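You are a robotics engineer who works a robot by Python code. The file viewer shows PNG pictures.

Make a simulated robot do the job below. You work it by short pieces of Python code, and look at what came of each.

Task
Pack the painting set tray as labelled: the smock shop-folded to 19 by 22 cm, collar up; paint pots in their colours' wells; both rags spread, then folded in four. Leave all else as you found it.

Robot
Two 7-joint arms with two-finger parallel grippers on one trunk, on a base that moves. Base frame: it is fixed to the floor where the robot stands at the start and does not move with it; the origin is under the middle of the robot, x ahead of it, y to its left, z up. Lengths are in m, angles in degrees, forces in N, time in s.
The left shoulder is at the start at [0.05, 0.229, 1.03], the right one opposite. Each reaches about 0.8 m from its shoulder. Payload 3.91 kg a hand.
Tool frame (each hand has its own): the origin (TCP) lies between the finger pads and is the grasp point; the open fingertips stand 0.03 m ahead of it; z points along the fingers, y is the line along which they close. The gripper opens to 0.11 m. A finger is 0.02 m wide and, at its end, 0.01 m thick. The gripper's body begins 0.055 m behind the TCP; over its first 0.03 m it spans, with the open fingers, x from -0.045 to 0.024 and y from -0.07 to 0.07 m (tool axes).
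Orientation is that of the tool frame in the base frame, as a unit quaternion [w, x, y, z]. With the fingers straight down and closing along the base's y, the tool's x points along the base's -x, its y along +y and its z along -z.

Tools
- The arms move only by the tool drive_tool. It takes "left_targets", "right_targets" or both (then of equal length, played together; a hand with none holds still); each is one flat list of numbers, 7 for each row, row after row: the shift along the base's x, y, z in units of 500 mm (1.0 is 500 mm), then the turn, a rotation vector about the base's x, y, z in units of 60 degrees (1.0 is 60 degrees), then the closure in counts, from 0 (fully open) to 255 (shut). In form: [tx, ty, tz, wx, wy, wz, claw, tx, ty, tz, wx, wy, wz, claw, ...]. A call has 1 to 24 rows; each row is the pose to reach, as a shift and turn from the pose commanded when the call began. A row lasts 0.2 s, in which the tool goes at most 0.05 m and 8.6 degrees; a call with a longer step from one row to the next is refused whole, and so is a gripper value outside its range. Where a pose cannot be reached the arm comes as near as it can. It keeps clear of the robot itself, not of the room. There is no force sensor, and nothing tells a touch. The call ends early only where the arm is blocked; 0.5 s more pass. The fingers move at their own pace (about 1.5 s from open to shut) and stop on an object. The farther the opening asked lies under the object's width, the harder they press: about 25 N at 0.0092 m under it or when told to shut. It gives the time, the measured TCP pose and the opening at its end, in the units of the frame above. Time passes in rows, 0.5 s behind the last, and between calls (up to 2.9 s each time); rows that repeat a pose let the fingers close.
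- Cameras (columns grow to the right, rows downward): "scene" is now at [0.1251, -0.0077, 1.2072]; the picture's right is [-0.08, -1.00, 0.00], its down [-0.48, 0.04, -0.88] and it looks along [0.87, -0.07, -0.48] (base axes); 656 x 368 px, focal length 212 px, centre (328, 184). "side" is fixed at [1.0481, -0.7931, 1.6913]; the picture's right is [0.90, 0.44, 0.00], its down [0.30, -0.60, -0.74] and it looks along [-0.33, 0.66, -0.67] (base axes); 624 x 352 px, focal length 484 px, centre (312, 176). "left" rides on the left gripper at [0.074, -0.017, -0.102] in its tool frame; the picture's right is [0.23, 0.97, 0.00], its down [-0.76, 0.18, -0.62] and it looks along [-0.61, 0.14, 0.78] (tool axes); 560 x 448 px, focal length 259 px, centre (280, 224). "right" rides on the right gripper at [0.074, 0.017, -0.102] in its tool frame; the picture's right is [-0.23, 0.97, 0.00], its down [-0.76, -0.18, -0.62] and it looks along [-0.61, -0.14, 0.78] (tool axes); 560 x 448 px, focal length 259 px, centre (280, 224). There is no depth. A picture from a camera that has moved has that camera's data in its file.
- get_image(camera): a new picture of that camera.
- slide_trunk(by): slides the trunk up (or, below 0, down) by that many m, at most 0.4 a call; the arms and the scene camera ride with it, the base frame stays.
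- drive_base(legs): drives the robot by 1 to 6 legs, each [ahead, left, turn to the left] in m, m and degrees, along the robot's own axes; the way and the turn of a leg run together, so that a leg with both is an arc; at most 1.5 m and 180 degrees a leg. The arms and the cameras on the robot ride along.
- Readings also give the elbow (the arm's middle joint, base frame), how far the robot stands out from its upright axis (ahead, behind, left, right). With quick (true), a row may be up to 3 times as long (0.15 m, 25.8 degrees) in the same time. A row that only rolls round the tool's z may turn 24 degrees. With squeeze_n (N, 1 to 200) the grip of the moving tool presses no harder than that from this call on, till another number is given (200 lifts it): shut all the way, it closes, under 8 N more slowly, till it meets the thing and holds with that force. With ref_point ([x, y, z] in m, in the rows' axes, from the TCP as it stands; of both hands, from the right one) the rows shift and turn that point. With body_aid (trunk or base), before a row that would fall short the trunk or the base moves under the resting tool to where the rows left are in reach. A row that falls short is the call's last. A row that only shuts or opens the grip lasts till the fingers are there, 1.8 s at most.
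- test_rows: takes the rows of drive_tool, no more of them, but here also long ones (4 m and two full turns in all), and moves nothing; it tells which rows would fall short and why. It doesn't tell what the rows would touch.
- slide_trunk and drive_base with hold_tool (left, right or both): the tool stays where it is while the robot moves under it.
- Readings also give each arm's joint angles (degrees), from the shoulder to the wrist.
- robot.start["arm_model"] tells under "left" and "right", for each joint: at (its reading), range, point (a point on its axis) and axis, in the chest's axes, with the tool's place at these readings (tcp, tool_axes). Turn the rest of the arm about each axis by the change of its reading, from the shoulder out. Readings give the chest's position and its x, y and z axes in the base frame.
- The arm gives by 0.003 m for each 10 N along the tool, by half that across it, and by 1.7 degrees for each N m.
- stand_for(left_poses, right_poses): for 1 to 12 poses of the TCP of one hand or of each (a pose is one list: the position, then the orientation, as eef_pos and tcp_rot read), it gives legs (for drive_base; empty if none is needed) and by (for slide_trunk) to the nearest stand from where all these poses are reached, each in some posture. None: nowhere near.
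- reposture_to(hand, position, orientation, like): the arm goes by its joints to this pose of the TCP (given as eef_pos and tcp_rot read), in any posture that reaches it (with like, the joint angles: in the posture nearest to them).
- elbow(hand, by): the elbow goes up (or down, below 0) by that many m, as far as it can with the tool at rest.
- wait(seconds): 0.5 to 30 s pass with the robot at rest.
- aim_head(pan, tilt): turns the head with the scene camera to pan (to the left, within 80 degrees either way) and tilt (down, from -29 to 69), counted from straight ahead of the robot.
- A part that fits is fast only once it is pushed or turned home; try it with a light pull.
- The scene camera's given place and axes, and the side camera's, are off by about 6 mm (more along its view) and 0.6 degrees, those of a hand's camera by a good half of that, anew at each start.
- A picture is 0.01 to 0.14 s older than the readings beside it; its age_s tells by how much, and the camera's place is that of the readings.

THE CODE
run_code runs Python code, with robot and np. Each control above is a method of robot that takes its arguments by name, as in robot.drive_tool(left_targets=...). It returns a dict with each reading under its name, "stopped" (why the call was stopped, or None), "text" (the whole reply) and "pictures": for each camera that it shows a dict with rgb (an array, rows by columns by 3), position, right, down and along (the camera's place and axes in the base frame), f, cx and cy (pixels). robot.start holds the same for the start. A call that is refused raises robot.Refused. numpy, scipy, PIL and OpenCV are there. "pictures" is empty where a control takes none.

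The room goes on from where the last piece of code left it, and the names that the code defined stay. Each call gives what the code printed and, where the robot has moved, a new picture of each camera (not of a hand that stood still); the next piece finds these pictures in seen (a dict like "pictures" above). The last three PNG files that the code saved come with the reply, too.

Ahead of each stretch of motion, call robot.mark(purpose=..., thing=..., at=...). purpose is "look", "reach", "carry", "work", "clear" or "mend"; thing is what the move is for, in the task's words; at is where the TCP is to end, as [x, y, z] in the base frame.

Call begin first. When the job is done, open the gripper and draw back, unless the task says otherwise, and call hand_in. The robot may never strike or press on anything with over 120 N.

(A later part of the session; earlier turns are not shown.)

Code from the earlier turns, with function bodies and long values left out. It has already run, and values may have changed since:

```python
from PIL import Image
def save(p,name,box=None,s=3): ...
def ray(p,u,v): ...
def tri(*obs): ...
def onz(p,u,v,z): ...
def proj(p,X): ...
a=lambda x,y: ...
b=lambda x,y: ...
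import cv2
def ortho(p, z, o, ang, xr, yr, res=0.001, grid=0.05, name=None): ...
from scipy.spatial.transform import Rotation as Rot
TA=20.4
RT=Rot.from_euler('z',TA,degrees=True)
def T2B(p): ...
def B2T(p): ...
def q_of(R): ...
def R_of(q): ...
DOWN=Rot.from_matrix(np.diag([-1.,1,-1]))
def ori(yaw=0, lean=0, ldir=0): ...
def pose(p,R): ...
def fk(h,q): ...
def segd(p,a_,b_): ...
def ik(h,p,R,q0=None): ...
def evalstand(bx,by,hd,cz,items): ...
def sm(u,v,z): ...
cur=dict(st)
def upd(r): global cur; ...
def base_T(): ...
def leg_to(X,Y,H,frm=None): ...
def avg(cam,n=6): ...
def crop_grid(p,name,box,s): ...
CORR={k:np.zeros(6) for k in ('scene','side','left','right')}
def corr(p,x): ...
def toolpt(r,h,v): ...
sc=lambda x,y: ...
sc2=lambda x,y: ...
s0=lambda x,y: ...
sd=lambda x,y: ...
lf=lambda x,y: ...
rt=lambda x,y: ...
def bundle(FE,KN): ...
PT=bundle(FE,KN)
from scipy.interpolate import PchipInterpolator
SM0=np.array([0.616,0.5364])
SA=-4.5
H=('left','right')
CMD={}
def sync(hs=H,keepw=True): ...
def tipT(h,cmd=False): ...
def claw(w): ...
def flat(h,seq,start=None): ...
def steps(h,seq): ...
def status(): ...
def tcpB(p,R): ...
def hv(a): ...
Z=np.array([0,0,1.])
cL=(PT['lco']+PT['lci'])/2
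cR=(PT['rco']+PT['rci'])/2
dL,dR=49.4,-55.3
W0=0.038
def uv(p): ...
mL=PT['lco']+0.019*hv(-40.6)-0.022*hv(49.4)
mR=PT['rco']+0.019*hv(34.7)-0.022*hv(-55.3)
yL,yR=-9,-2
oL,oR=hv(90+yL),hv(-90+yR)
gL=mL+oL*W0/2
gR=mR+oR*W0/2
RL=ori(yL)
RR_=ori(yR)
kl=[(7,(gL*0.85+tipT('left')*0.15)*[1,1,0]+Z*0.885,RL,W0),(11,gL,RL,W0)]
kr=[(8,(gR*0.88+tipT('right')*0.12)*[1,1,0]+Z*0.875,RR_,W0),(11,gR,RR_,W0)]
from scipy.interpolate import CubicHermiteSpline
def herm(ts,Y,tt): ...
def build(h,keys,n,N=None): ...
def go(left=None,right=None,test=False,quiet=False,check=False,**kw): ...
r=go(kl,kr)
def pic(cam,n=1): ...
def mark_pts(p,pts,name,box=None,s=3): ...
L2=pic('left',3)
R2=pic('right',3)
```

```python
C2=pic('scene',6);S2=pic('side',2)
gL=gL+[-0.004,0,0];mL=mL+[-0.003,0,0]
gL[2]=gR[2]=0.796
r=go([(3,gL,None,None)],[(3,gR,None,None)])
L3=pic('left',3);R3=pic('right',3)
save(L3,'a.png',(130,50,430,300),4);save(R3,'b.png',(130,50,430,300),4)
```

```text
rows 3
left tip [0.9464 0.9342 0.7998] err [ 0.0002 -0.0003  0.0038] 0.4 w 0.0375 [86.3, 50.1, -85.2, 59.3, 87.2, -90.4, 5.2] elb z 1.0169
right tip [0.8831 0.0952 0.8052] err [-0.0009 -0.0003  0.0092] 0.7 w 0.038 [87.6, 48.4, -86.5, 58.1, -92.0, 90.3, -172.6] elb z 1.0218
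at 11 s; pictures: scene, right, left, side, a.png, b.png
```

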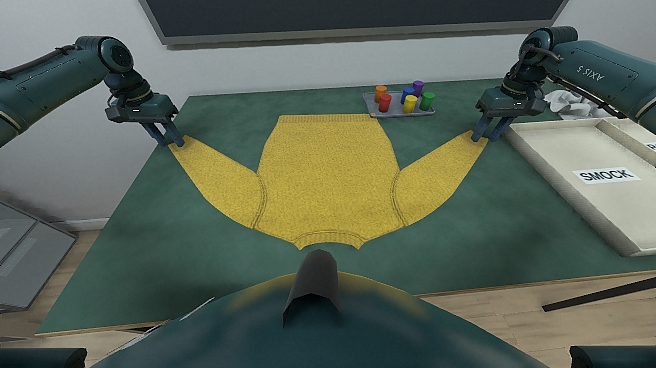

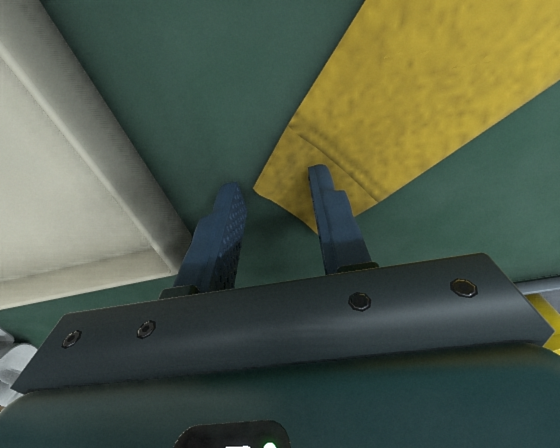

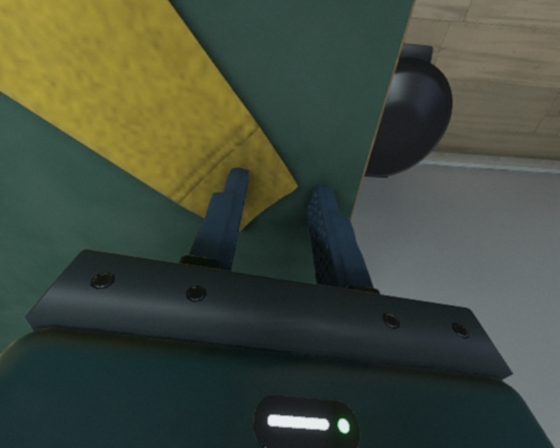

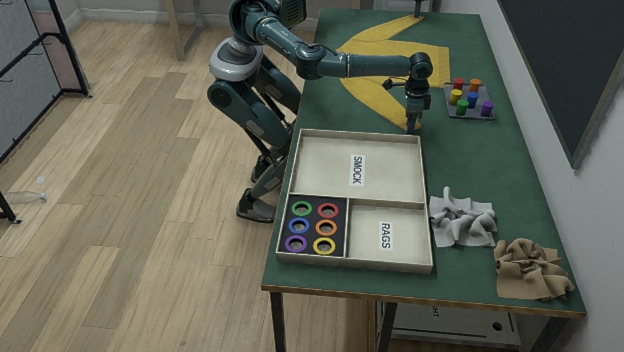

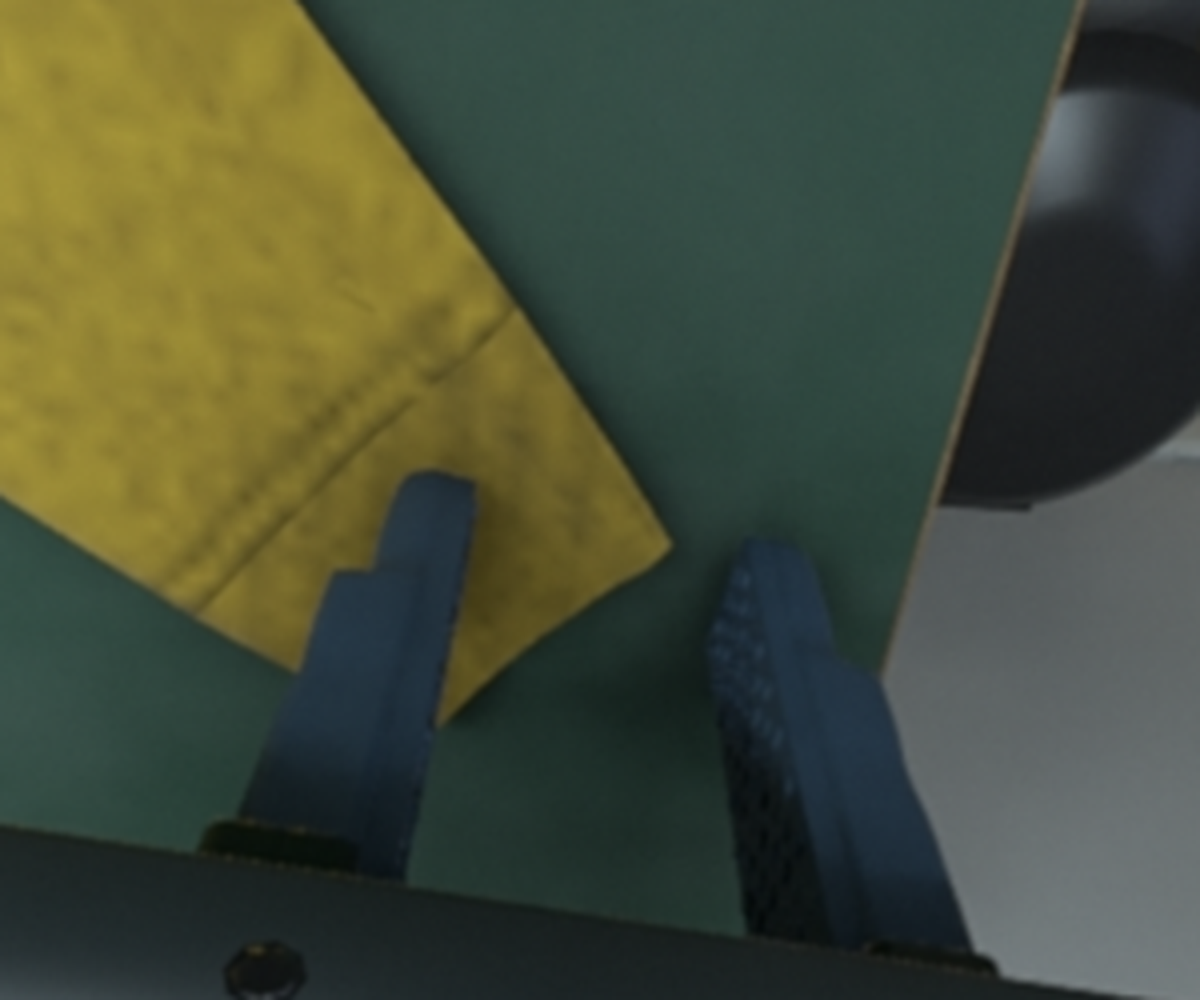

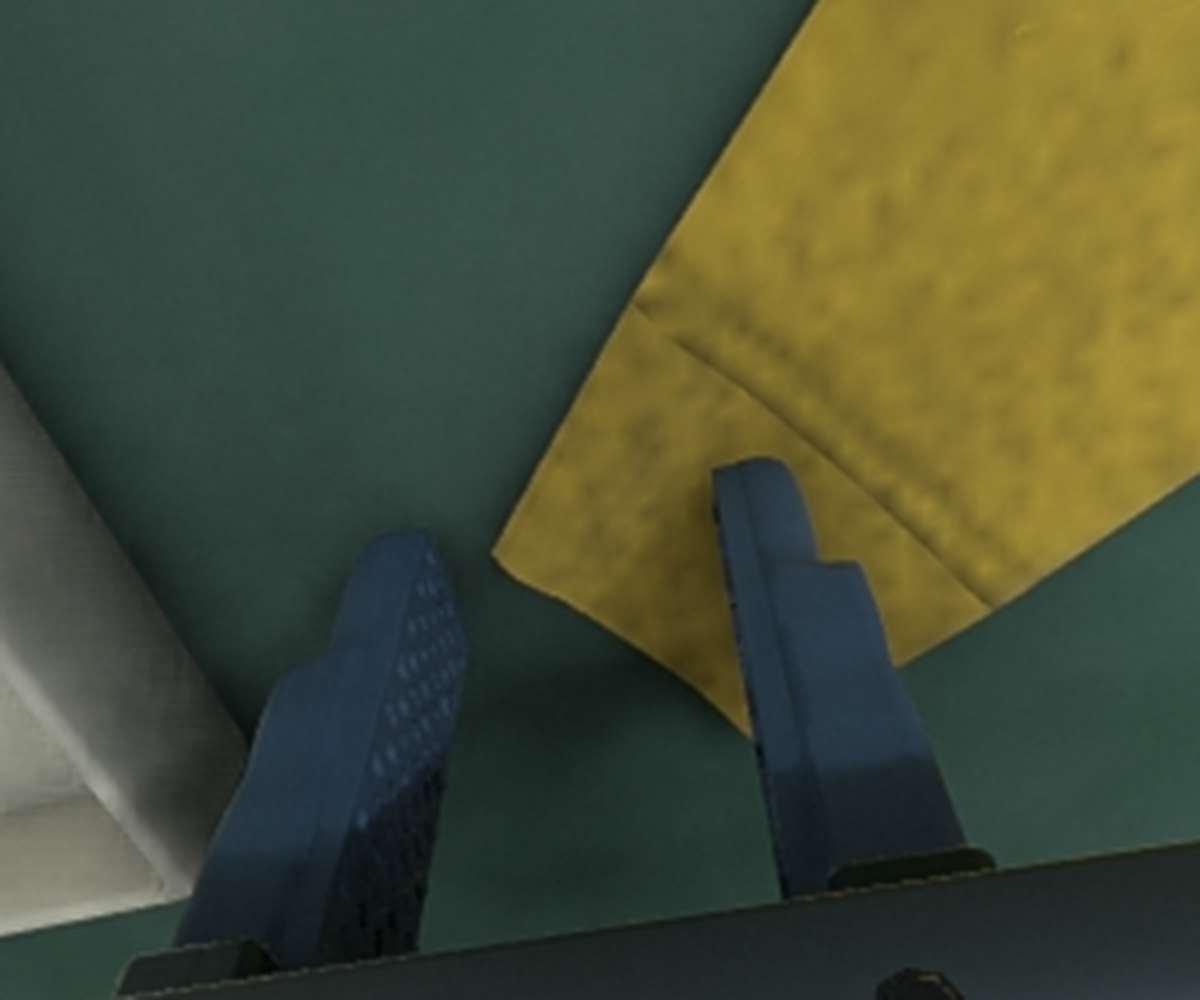

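```python
ZT={'left':0.7998,'right':0.8050}
eL=gL-oL*W0/2;eR=gR-oR*W0/2;eL[2]=ZT['left']-0.0015;eR[2]=ZT['right']-0.0015
m1L=gL-oL*W0/6;m1R=gR-oR*W0/6;m1L[2]=eL[2];m1R[2]=eR[2]
robot.mark(purpose='work',thing='smock sleeves',at=tcpB(eL,RL))
r=go([(1,m1L,None,W0*0.8),(4,eL,None,0.0),(5,None,None,0.0)],[(1,m1R,None,W0*0.8),(4,eR,None,0.0),(5,None,None,0.0)])
L3=pic('left',3);R3=pic('right',3)
save(L3,'a.png',(130,50,430,300),4);save(R3,'b.png',(130,50,430,300),4)
```

```text
rows 5
left tip [0.9437 0.9166 0.8003] err [0.0003 0.0007 0.002 ] 0.4 w 0.003 [86.1, 50.3, -84.8, 63.2, 86.7, -90.5, 8.7] elb z 1.0169
right tip [0.8836 0.1134 0.806 ] err [-0.0011 -0.0009  0.0025] 0.6 w 0.0027 [87.8, 48.1, -86.6, 61.5, -92.3, 90.7, -169.0] elb z 1.0221
at 12 s; pictures: scene, right, left, side, a.png, b.png
```

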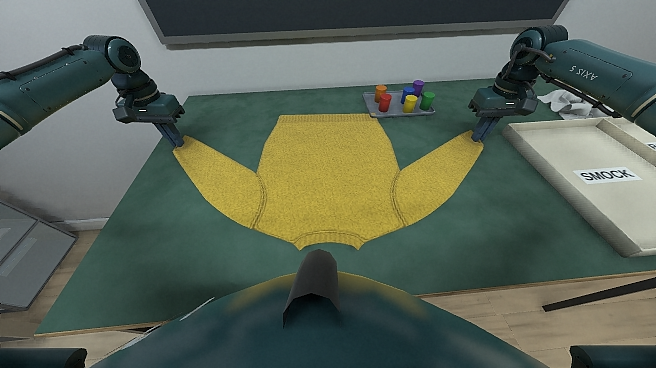

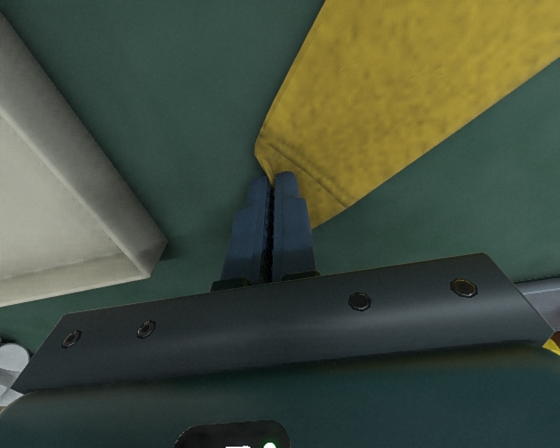

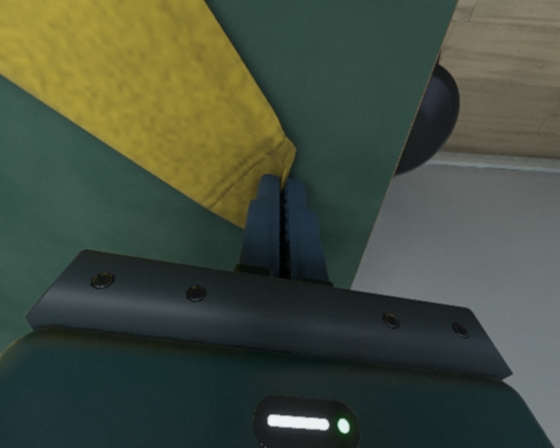

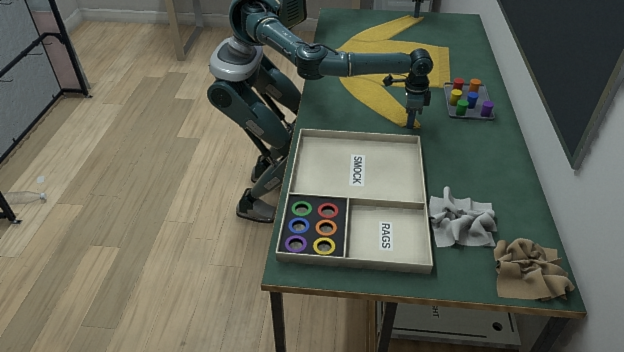

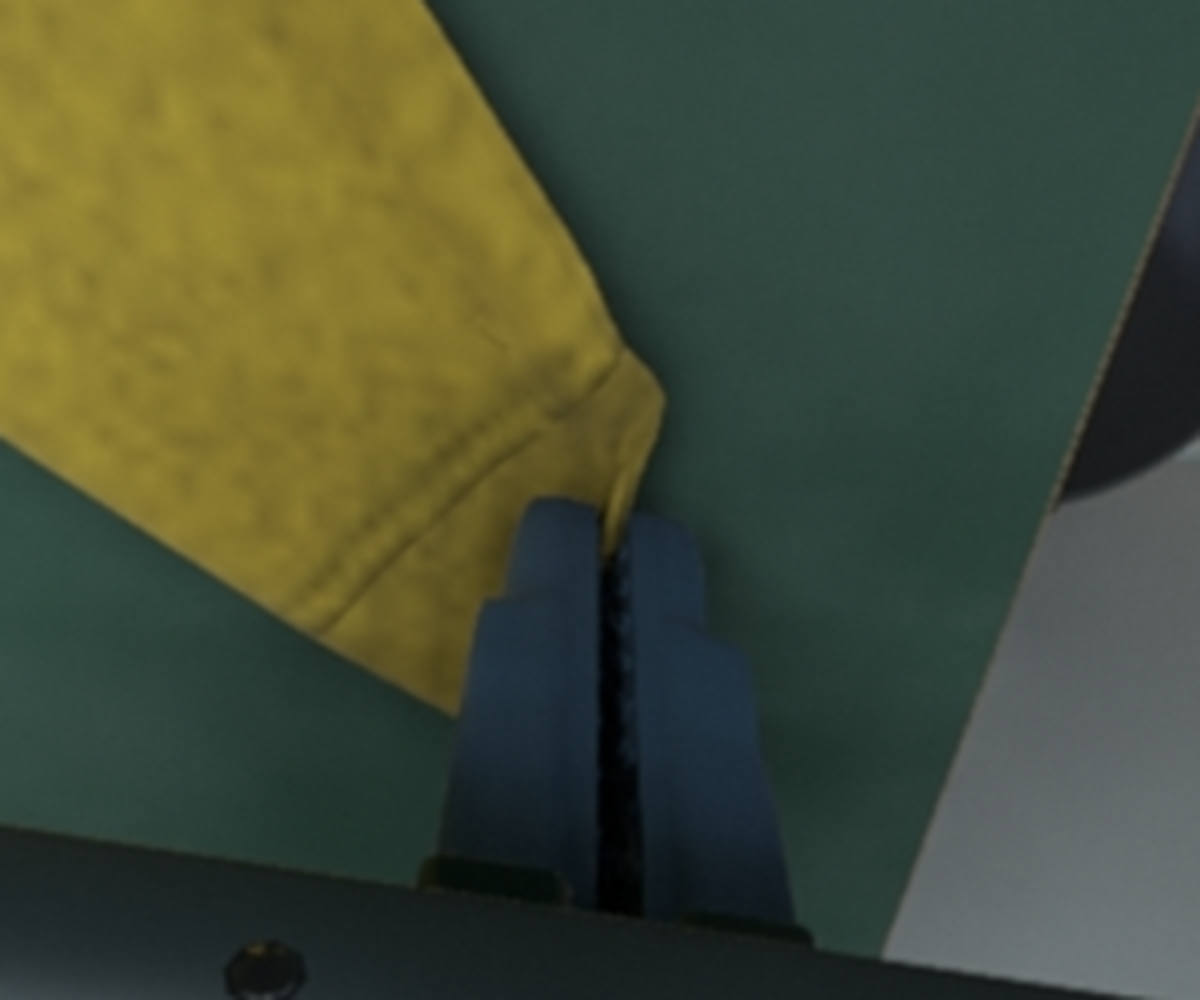

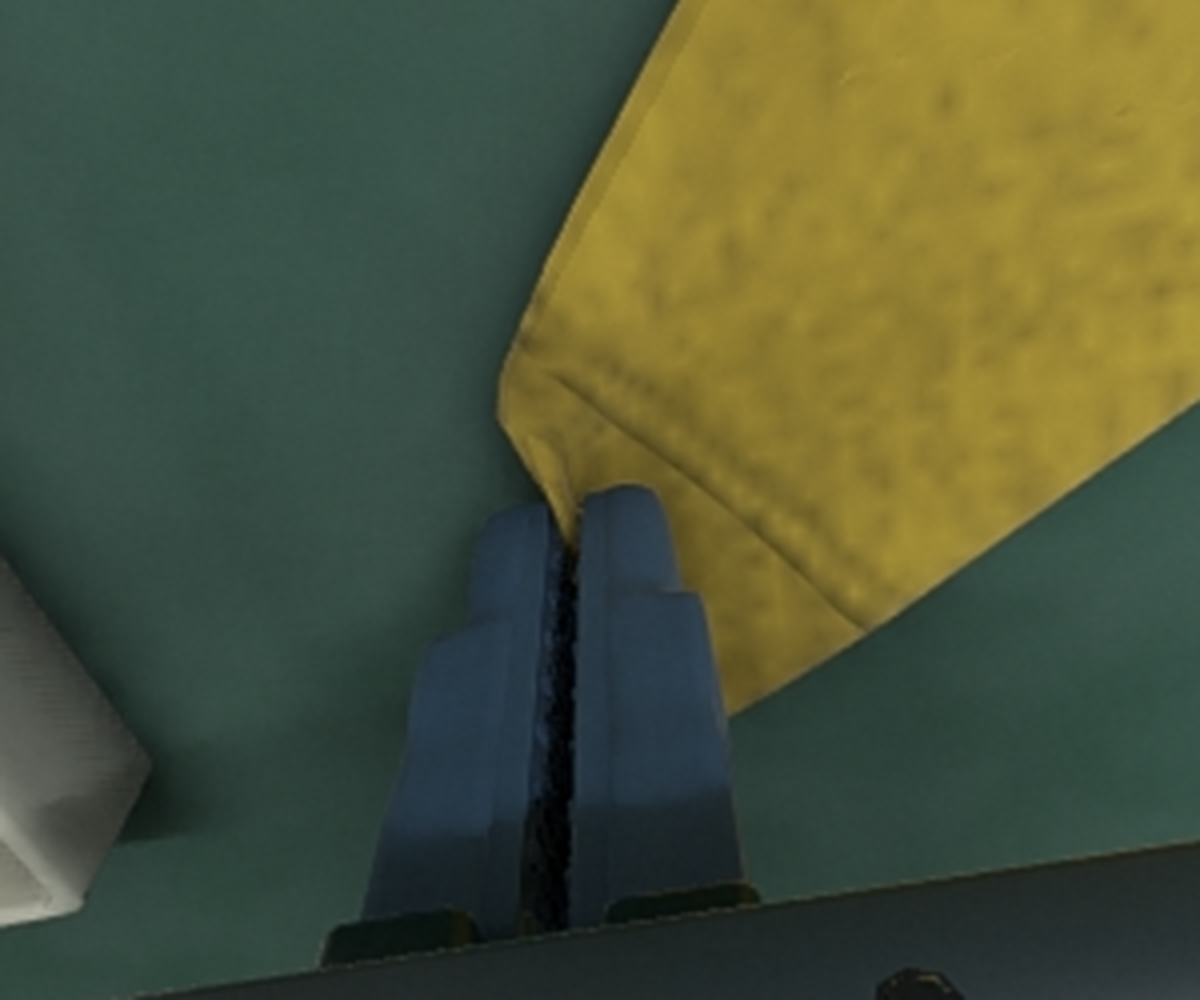

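```python
def refl(p,c,ang):
    n=np.array([-np.sin(np.radians(ang)),np.cos(np.radians(ang))]);return p-2*((p-c)@n)*n
uL=uv(tipT('left'));uR=uv(tipT('right'))
fL=refl(uL,np.array([.355,.224]),13);fR=refl(uR,np.array([.355,-.223]),-13)
print(uL,fL,uR,fR)
def slerp(Ra,Rb,s): return Rot.from_rotvec((Rb*Ra.inv()).as_rotvec()*s)*Ra
def arc(p0,p1,hgt,Ra,Rb,t0,t1,s0=0,s1=1,n=8,w=None):
    ks=[]
    for i in range(1,n+1):
        s=s0+(s1-s0)*i/n;th=np.pi*s;f=(1-np.cos(th))/2
        ks.append((t0+(t1-t0)*i/n,p0+(p1-p0)*f+Z*hgt*np.sin(th),slerp(Ra,Rb,s),w))
    return ks
pL0=tipT('left',1);pR0=tipT('right',1)
pL1=sm(*fL,ZT['left']+0.014);pR1=sm(*fR,ZT['right']+0.016)
RL1=ori(26,16,-10);RR1=ori(-35,16,5)
kl=arc(pL0,pL1,0.135,RL,RL1,0,16)
kr=[(5,None,None,None)]+arc(pR0,pR1,0.135,RR_,RR1,5,16,0,0.5,4)
robot.mark(purpose='work',thing='smock sleeves',at=tcpB(pL1,RL1))
r=go(kl,kr,check=True)
```

```text
[0.2968 0.4047] [0.3819 0.0361] [ 0.2999 -0.4007] [ 0.3834 -0.0391]
rows 16
left tip [0.9997 0.5424 0.8137] err [ 0.     -0.     -0.0001] 0.2 w 0.0027 [88.5, 6.1, -87.9, 50.9, 77.2, -78.2, 76.6] elb z 1.0229
right tip [0.9385 0.2909 0.9482] err [-0.0013 -0.      0.0009] 0.5 w 0.0027 [100.0, 29.2, -81.2, 60.7, -90.8, 98.3, -134.0] elb z 1.082
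at 16 s; pictures: scene, right, left, side
```

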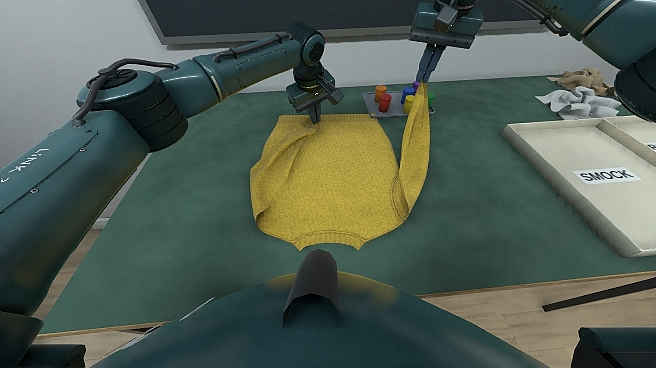

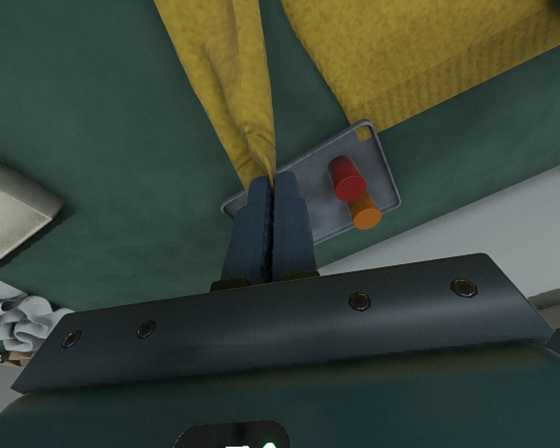

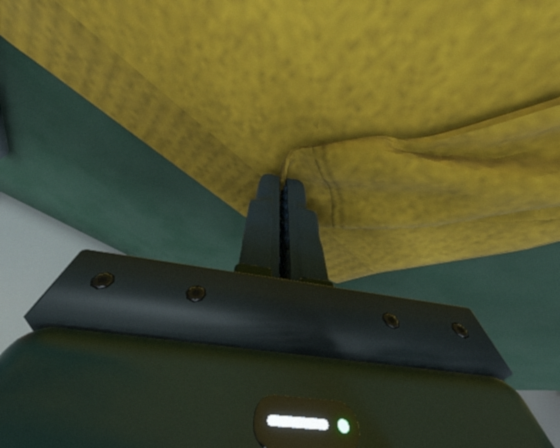

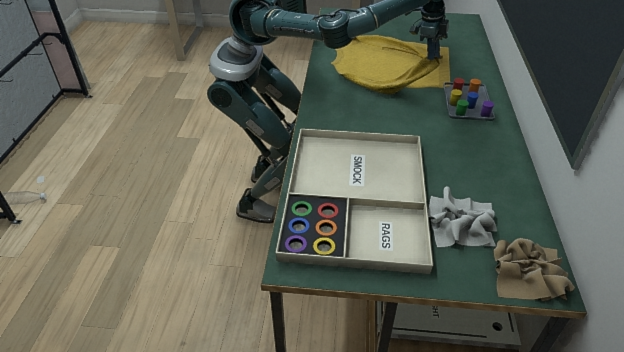

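```python
C3=pic('scene',4);R3=pic('right',3);S3=pic('side',3);C3r=dict(cur)
save(C3,'a.png',(220,70,460,260),6);save(R3,'b.png',(300,80,440,240),7);save(S3,'c.png',(320,20,510,130),8)
```

```text
at 16 s; pictures: a.png, b.png, c.png
```

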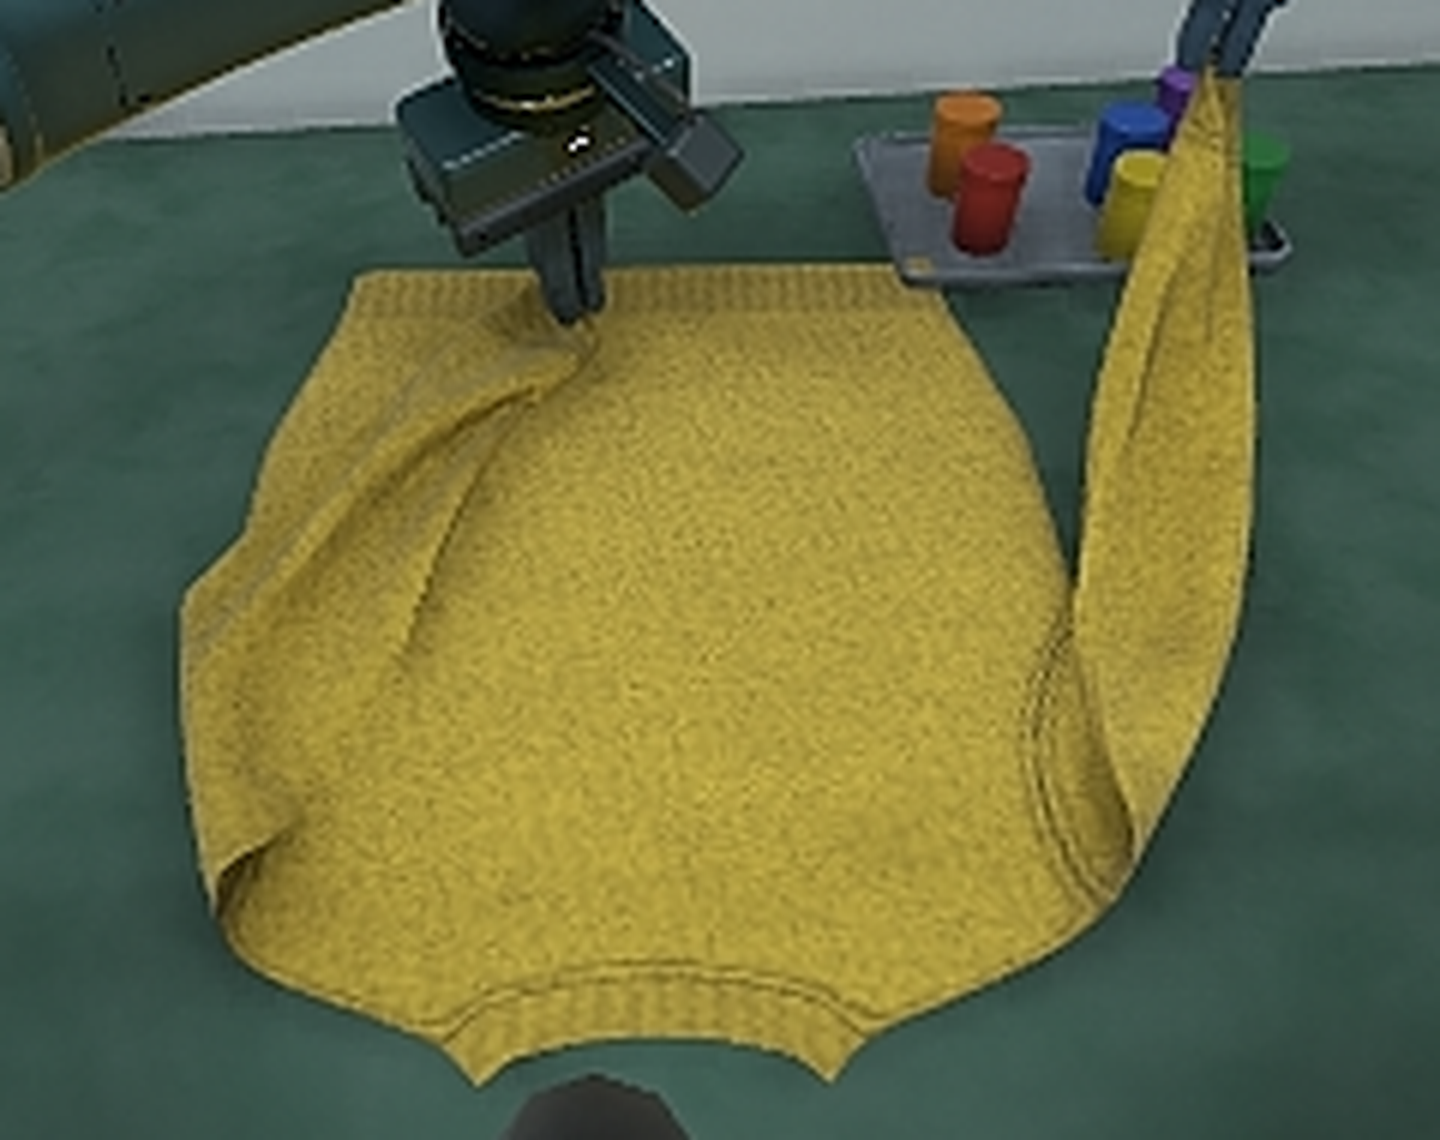

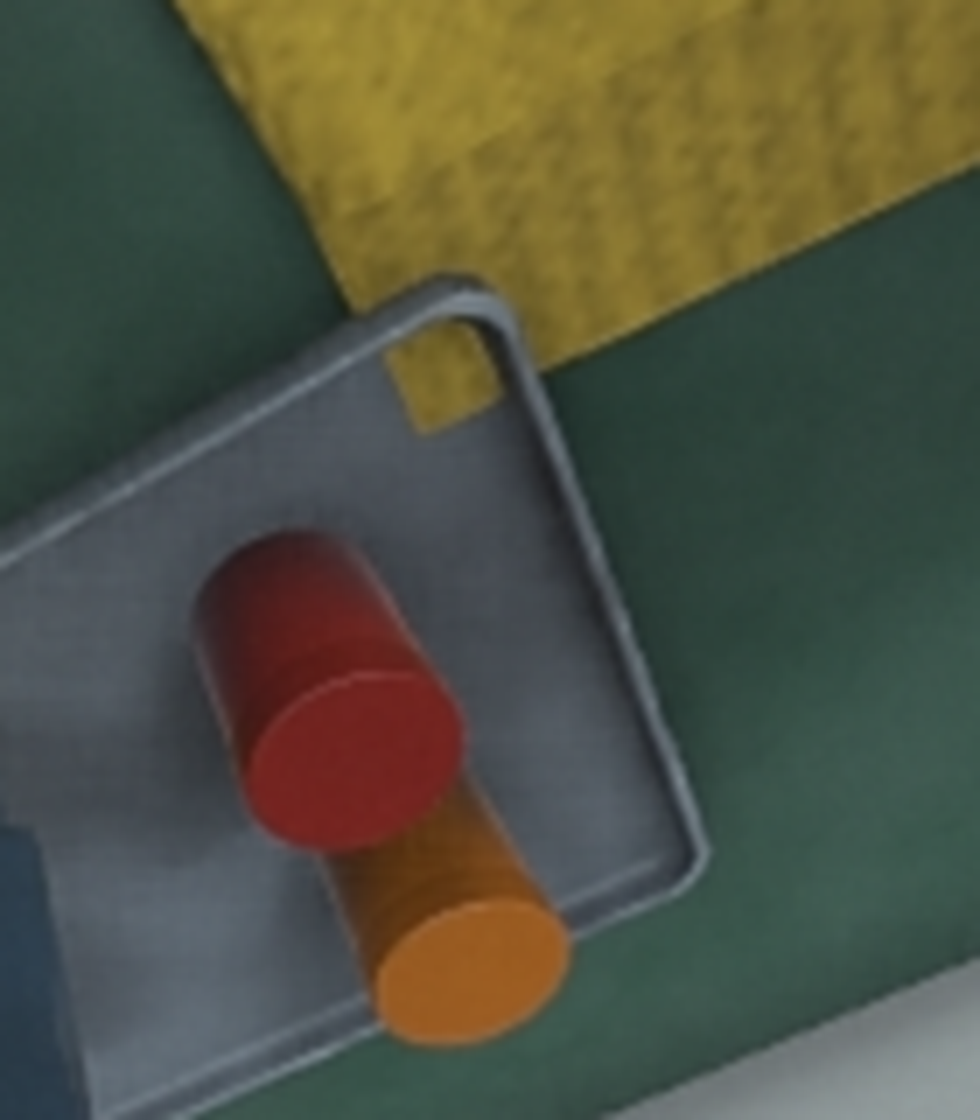

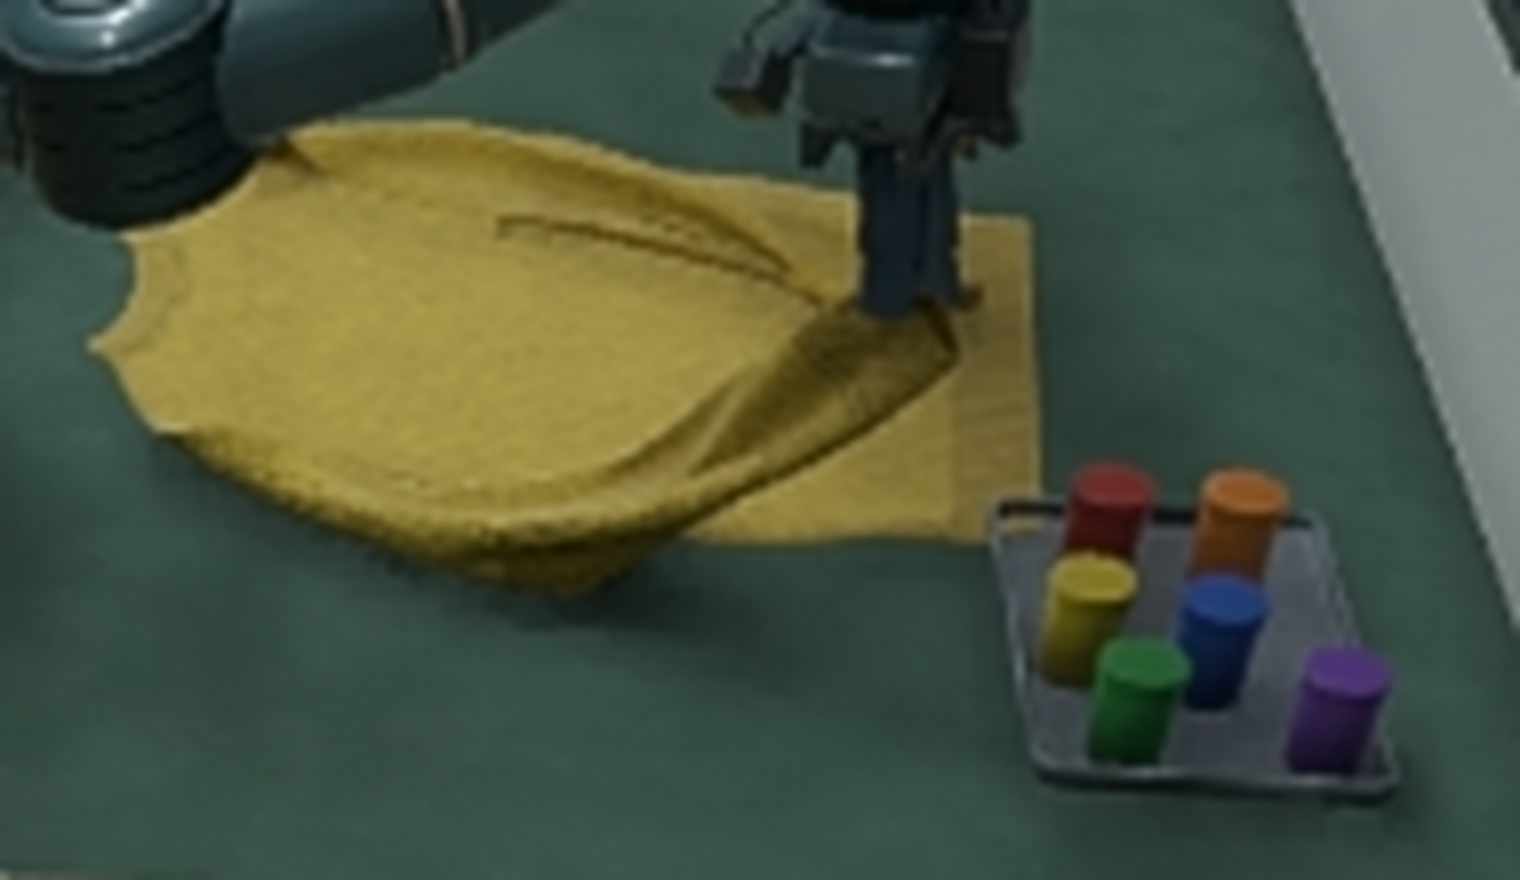

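```python
def osm(p,name,z=0.805,ur=(-0.08,0.5),vr=(-0.3,0.3),res=0.0005):
    return ortho(p,z,T2B((*SM0,0))[:2],TA+SA,ur,vr,res,0.05,name)
pre=sm(0.375,0.17,0.875);Rpre=ori(SA,12,SA)
kl=[(2,pL1+Z*0.002,None,0.024),(5,pL1+Z*0.055+[-0.004,0.008,0],ori(20,16,-10),0.034),(10,pre,Rpre,0.045)]
kr=[(5,None,None,None)]+arc(pR0,pR1,0.135,RR_,RR1,5,14,0.5,1,4)
robot.mark(purpose='work',thing='smock sleeves',at=tcpB(pR1,RR1))
r=go(kl,kr,check=True)
C4=pic('scene',3);osm(C4,'a.png');
```

```text
rows 14
left tip [1.0029 0.6763 0.8747] err [-0.0004 -0.0002 -0.0003] 0.1 w 0.0455 [94.2, 23.1, -85.3, 59.0, 82.9, -87.6, 36.1] elb z 1.051
right tip [0.9937 0.4671 0.8216] err [-0.0015 -0.      0.0006] 0.4 w 0.0027 [89.3, 5.9, -87.3, 50.4, -101.7, 78.6, -104.2] elb z 1.026
at 20 s; pictures: scene, right, left, side, a.png
```

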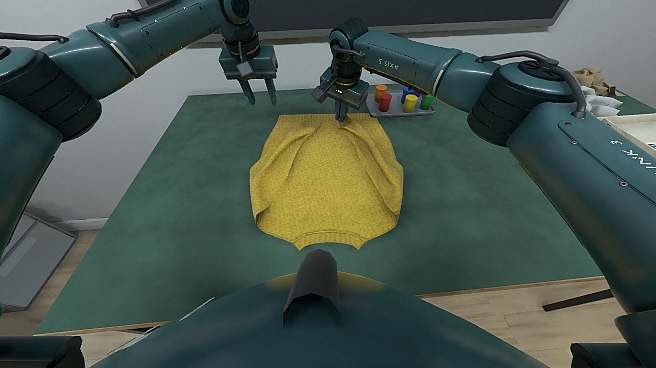

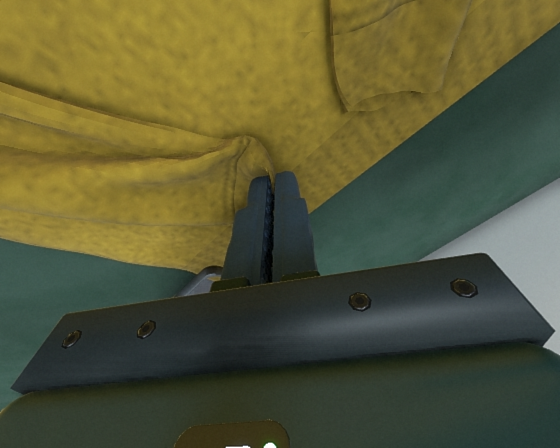

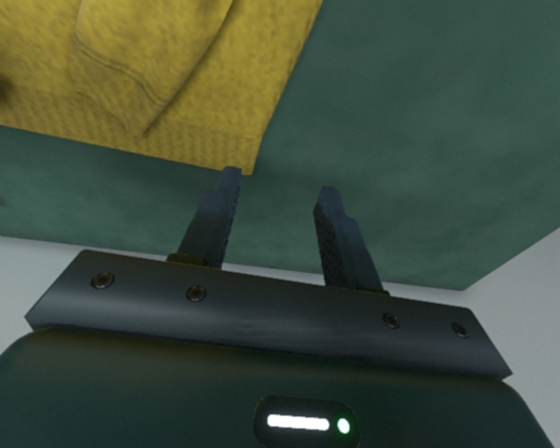

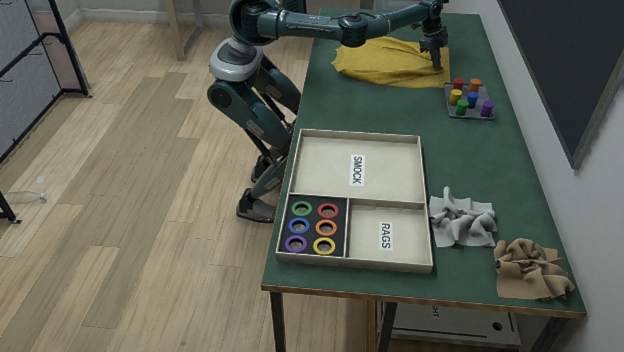

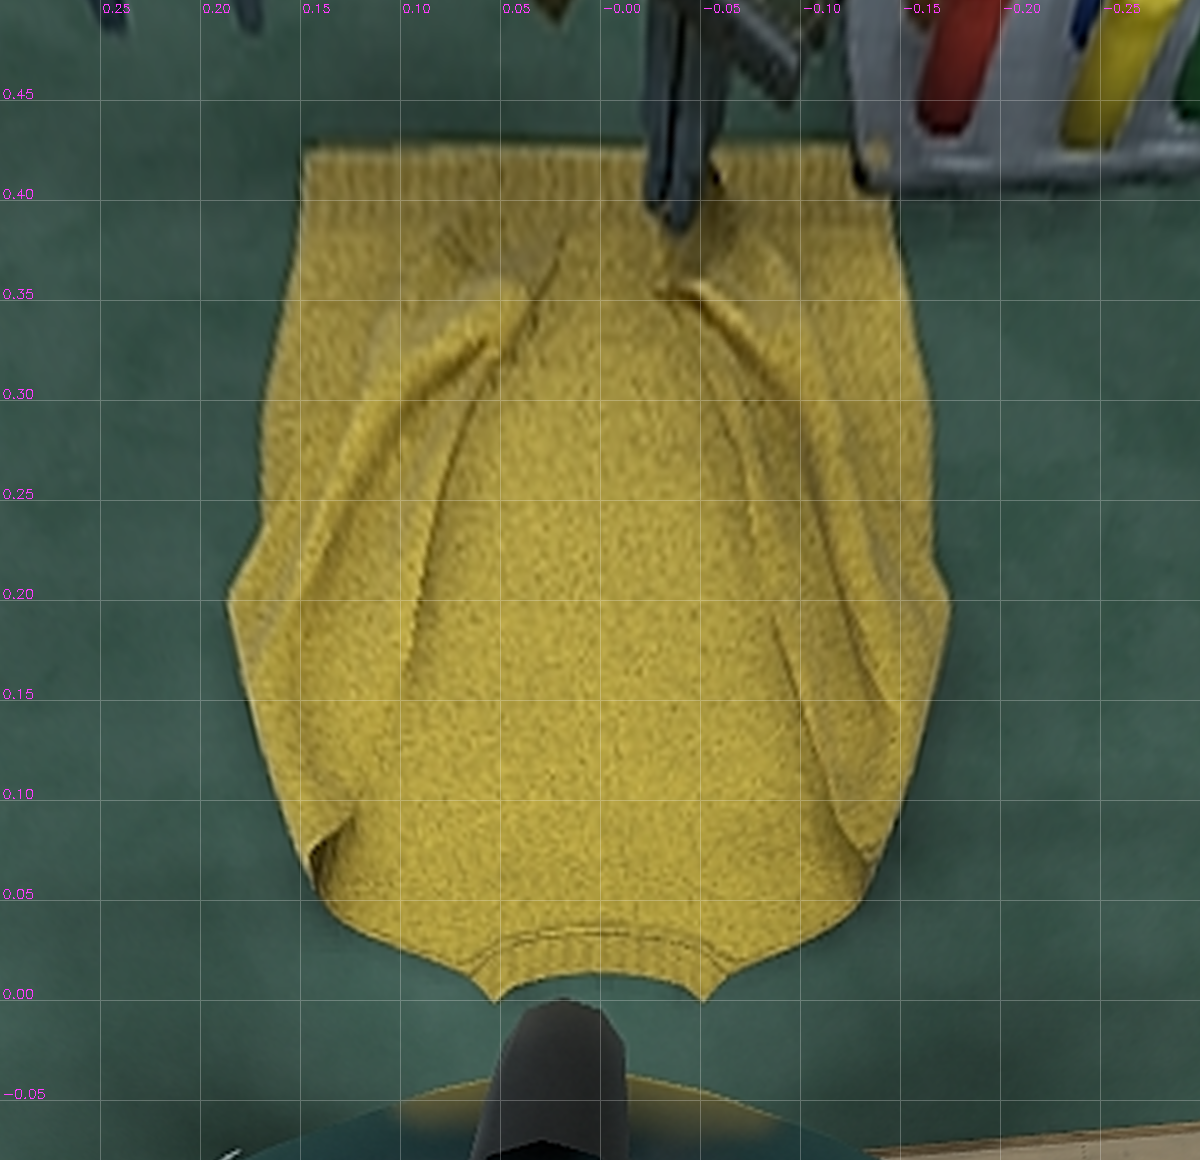

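```python
def ori2(yaw,lean,roll):
    # closing across heading yaw; fingertips lean ahead (along yaw) and roll to the left (+)
    return RT*Rot.from_euler('z',yaw,degrees=True)*Rot.from_euler('x',roll,degrees=True)*Rot.from_euler('y',-lean,degrees=True)*DOWN
BODY=np.array([(x,y,-0.085) for x in(-0.045,0.024) for y in(-0.07,0.07)]+[(x,y,-0.122) for x in (0.06,0.095) for y in(-0.035,0.035)])
def lowbody(R): return R.apply(BODY)[:,2].min()
def lowtip(R,w=0.0): return R.apply([(x,y,0) for x in(-0.009,0.009) for y in(-w/2-0.008,w/2+0.008)])[:,2].min()
print(B2T(ori2(0,20,30).apply([0,0,1])),lowbody(ori2(0,22,32)),lowtip(ori2(0,22,32)),lowtip(ori2(0,12,0)))
WS=0.04
RfA=ori2(SA,10,0);RnA=ori2(SA+8,8,0)
gF=sm(0.375,0.132+WS/2,ZT['left']-0.0015-lowtip(RfA));gN=sm(0.10,0.132+WS/2,ZT['right']-0.003-lowtip(RnA))
kr=[(2,pR1+Z*0.002,None,0.024),(5,pR1+Z*0.055+[-0.008,0,0],ori(-28,16,5),0.034),(12,gN+Z*0.06+[0.01,-0.03,0],RnA,WS),(15,gN+Z*0.012,RnA,WS)]
kl=[(10,None,None,WS),(15,gF+Z*0.012,RfA,WS)]
print(go(kl,kr,test=True))
RfB=ori2(SA,22,32);RnB=ori2(SA-8,8,35)
eF=sm(0.375,0.069,ZT['left']+0.016);eN=sm(0.10,0.072,ZT['right']+0.02)
print(go(kl+arc(gF,eF,0.035,RfA,RfB,15,23),kr+arc(gN,eN,0.035,RnA,RnB,15,23),test=True))
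```

```text
[ 0.342   0.4698 -0.8138] 0.0221164284286284 -0.007098513789051717 -0.0018712052173598343
rows 19 every row is in reach
True
rows 29 every row is in reach
True
at 20 s; pictures: scene, side
```

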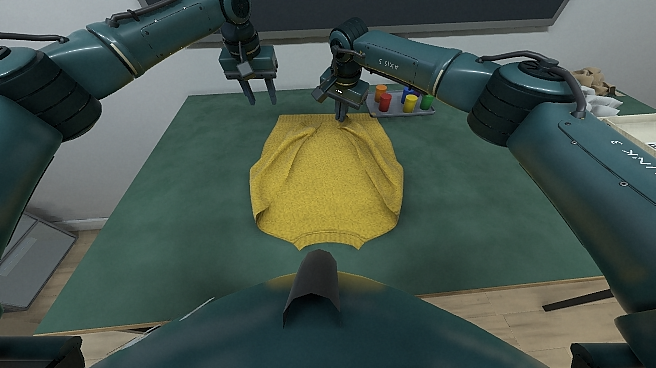

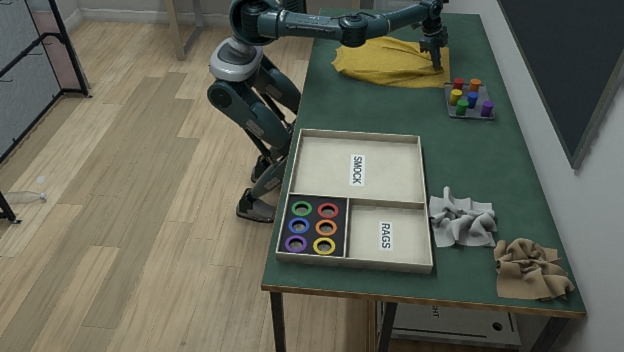

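```python
def armpts(h,r=None):
    r=r or cur;t,R,pts=fk(h,r[h+'_joint angles']);A=np.array(r['chest axes']);o=np.array(r['chest position'])
    return [B2T(o+A.T@p) for p in (pts[1],pts[3],pts[5],t)]
def armgap(r=None):
    a_=armpts('left',r);b_=armpts('right',r)
    A=np.concatenate([np.linspace(a_[i],a_[i+1],15) for i in range(3)]);B=np.concatenate([np.linspace(b_[i],b_[i+1],15) for i in range(3)])
    return np.linalg.norm(A[:,None]-B[None],axis=-1).min()
robot.mark(purpose='reach',thing='smock left side',at=tcpB(gF,RfA))
r=go(kl,kr);print('gap',armgap())
L3=pic('left',2);R3=pic('right',2)
save(L3,'a.png',(100,0,460,300),3);save(R3,'b.png',(100,0,460,300),3)
```

```text
rows 19
left tip [1.0018 0.659  0.8119] err [-0.0001  0.0005 -0.    ] 0.2 w 0.04 [88.9, 20.1, -87.9, 56.4, 82.0, -82.7, 36.9] elb z 1.0239
right tip [0.7266 0.68   0.8159] err [-0.0011  0.      0.0006] 0.4 w 0.0395 [91.5, -10.9, -90.7, 86.0, -96.6, 89.1, -90.8] elb z 1.037
gap 0.14736022788451908
at 24 s; pictures: scene, right, left, side, a.png, b.png
```

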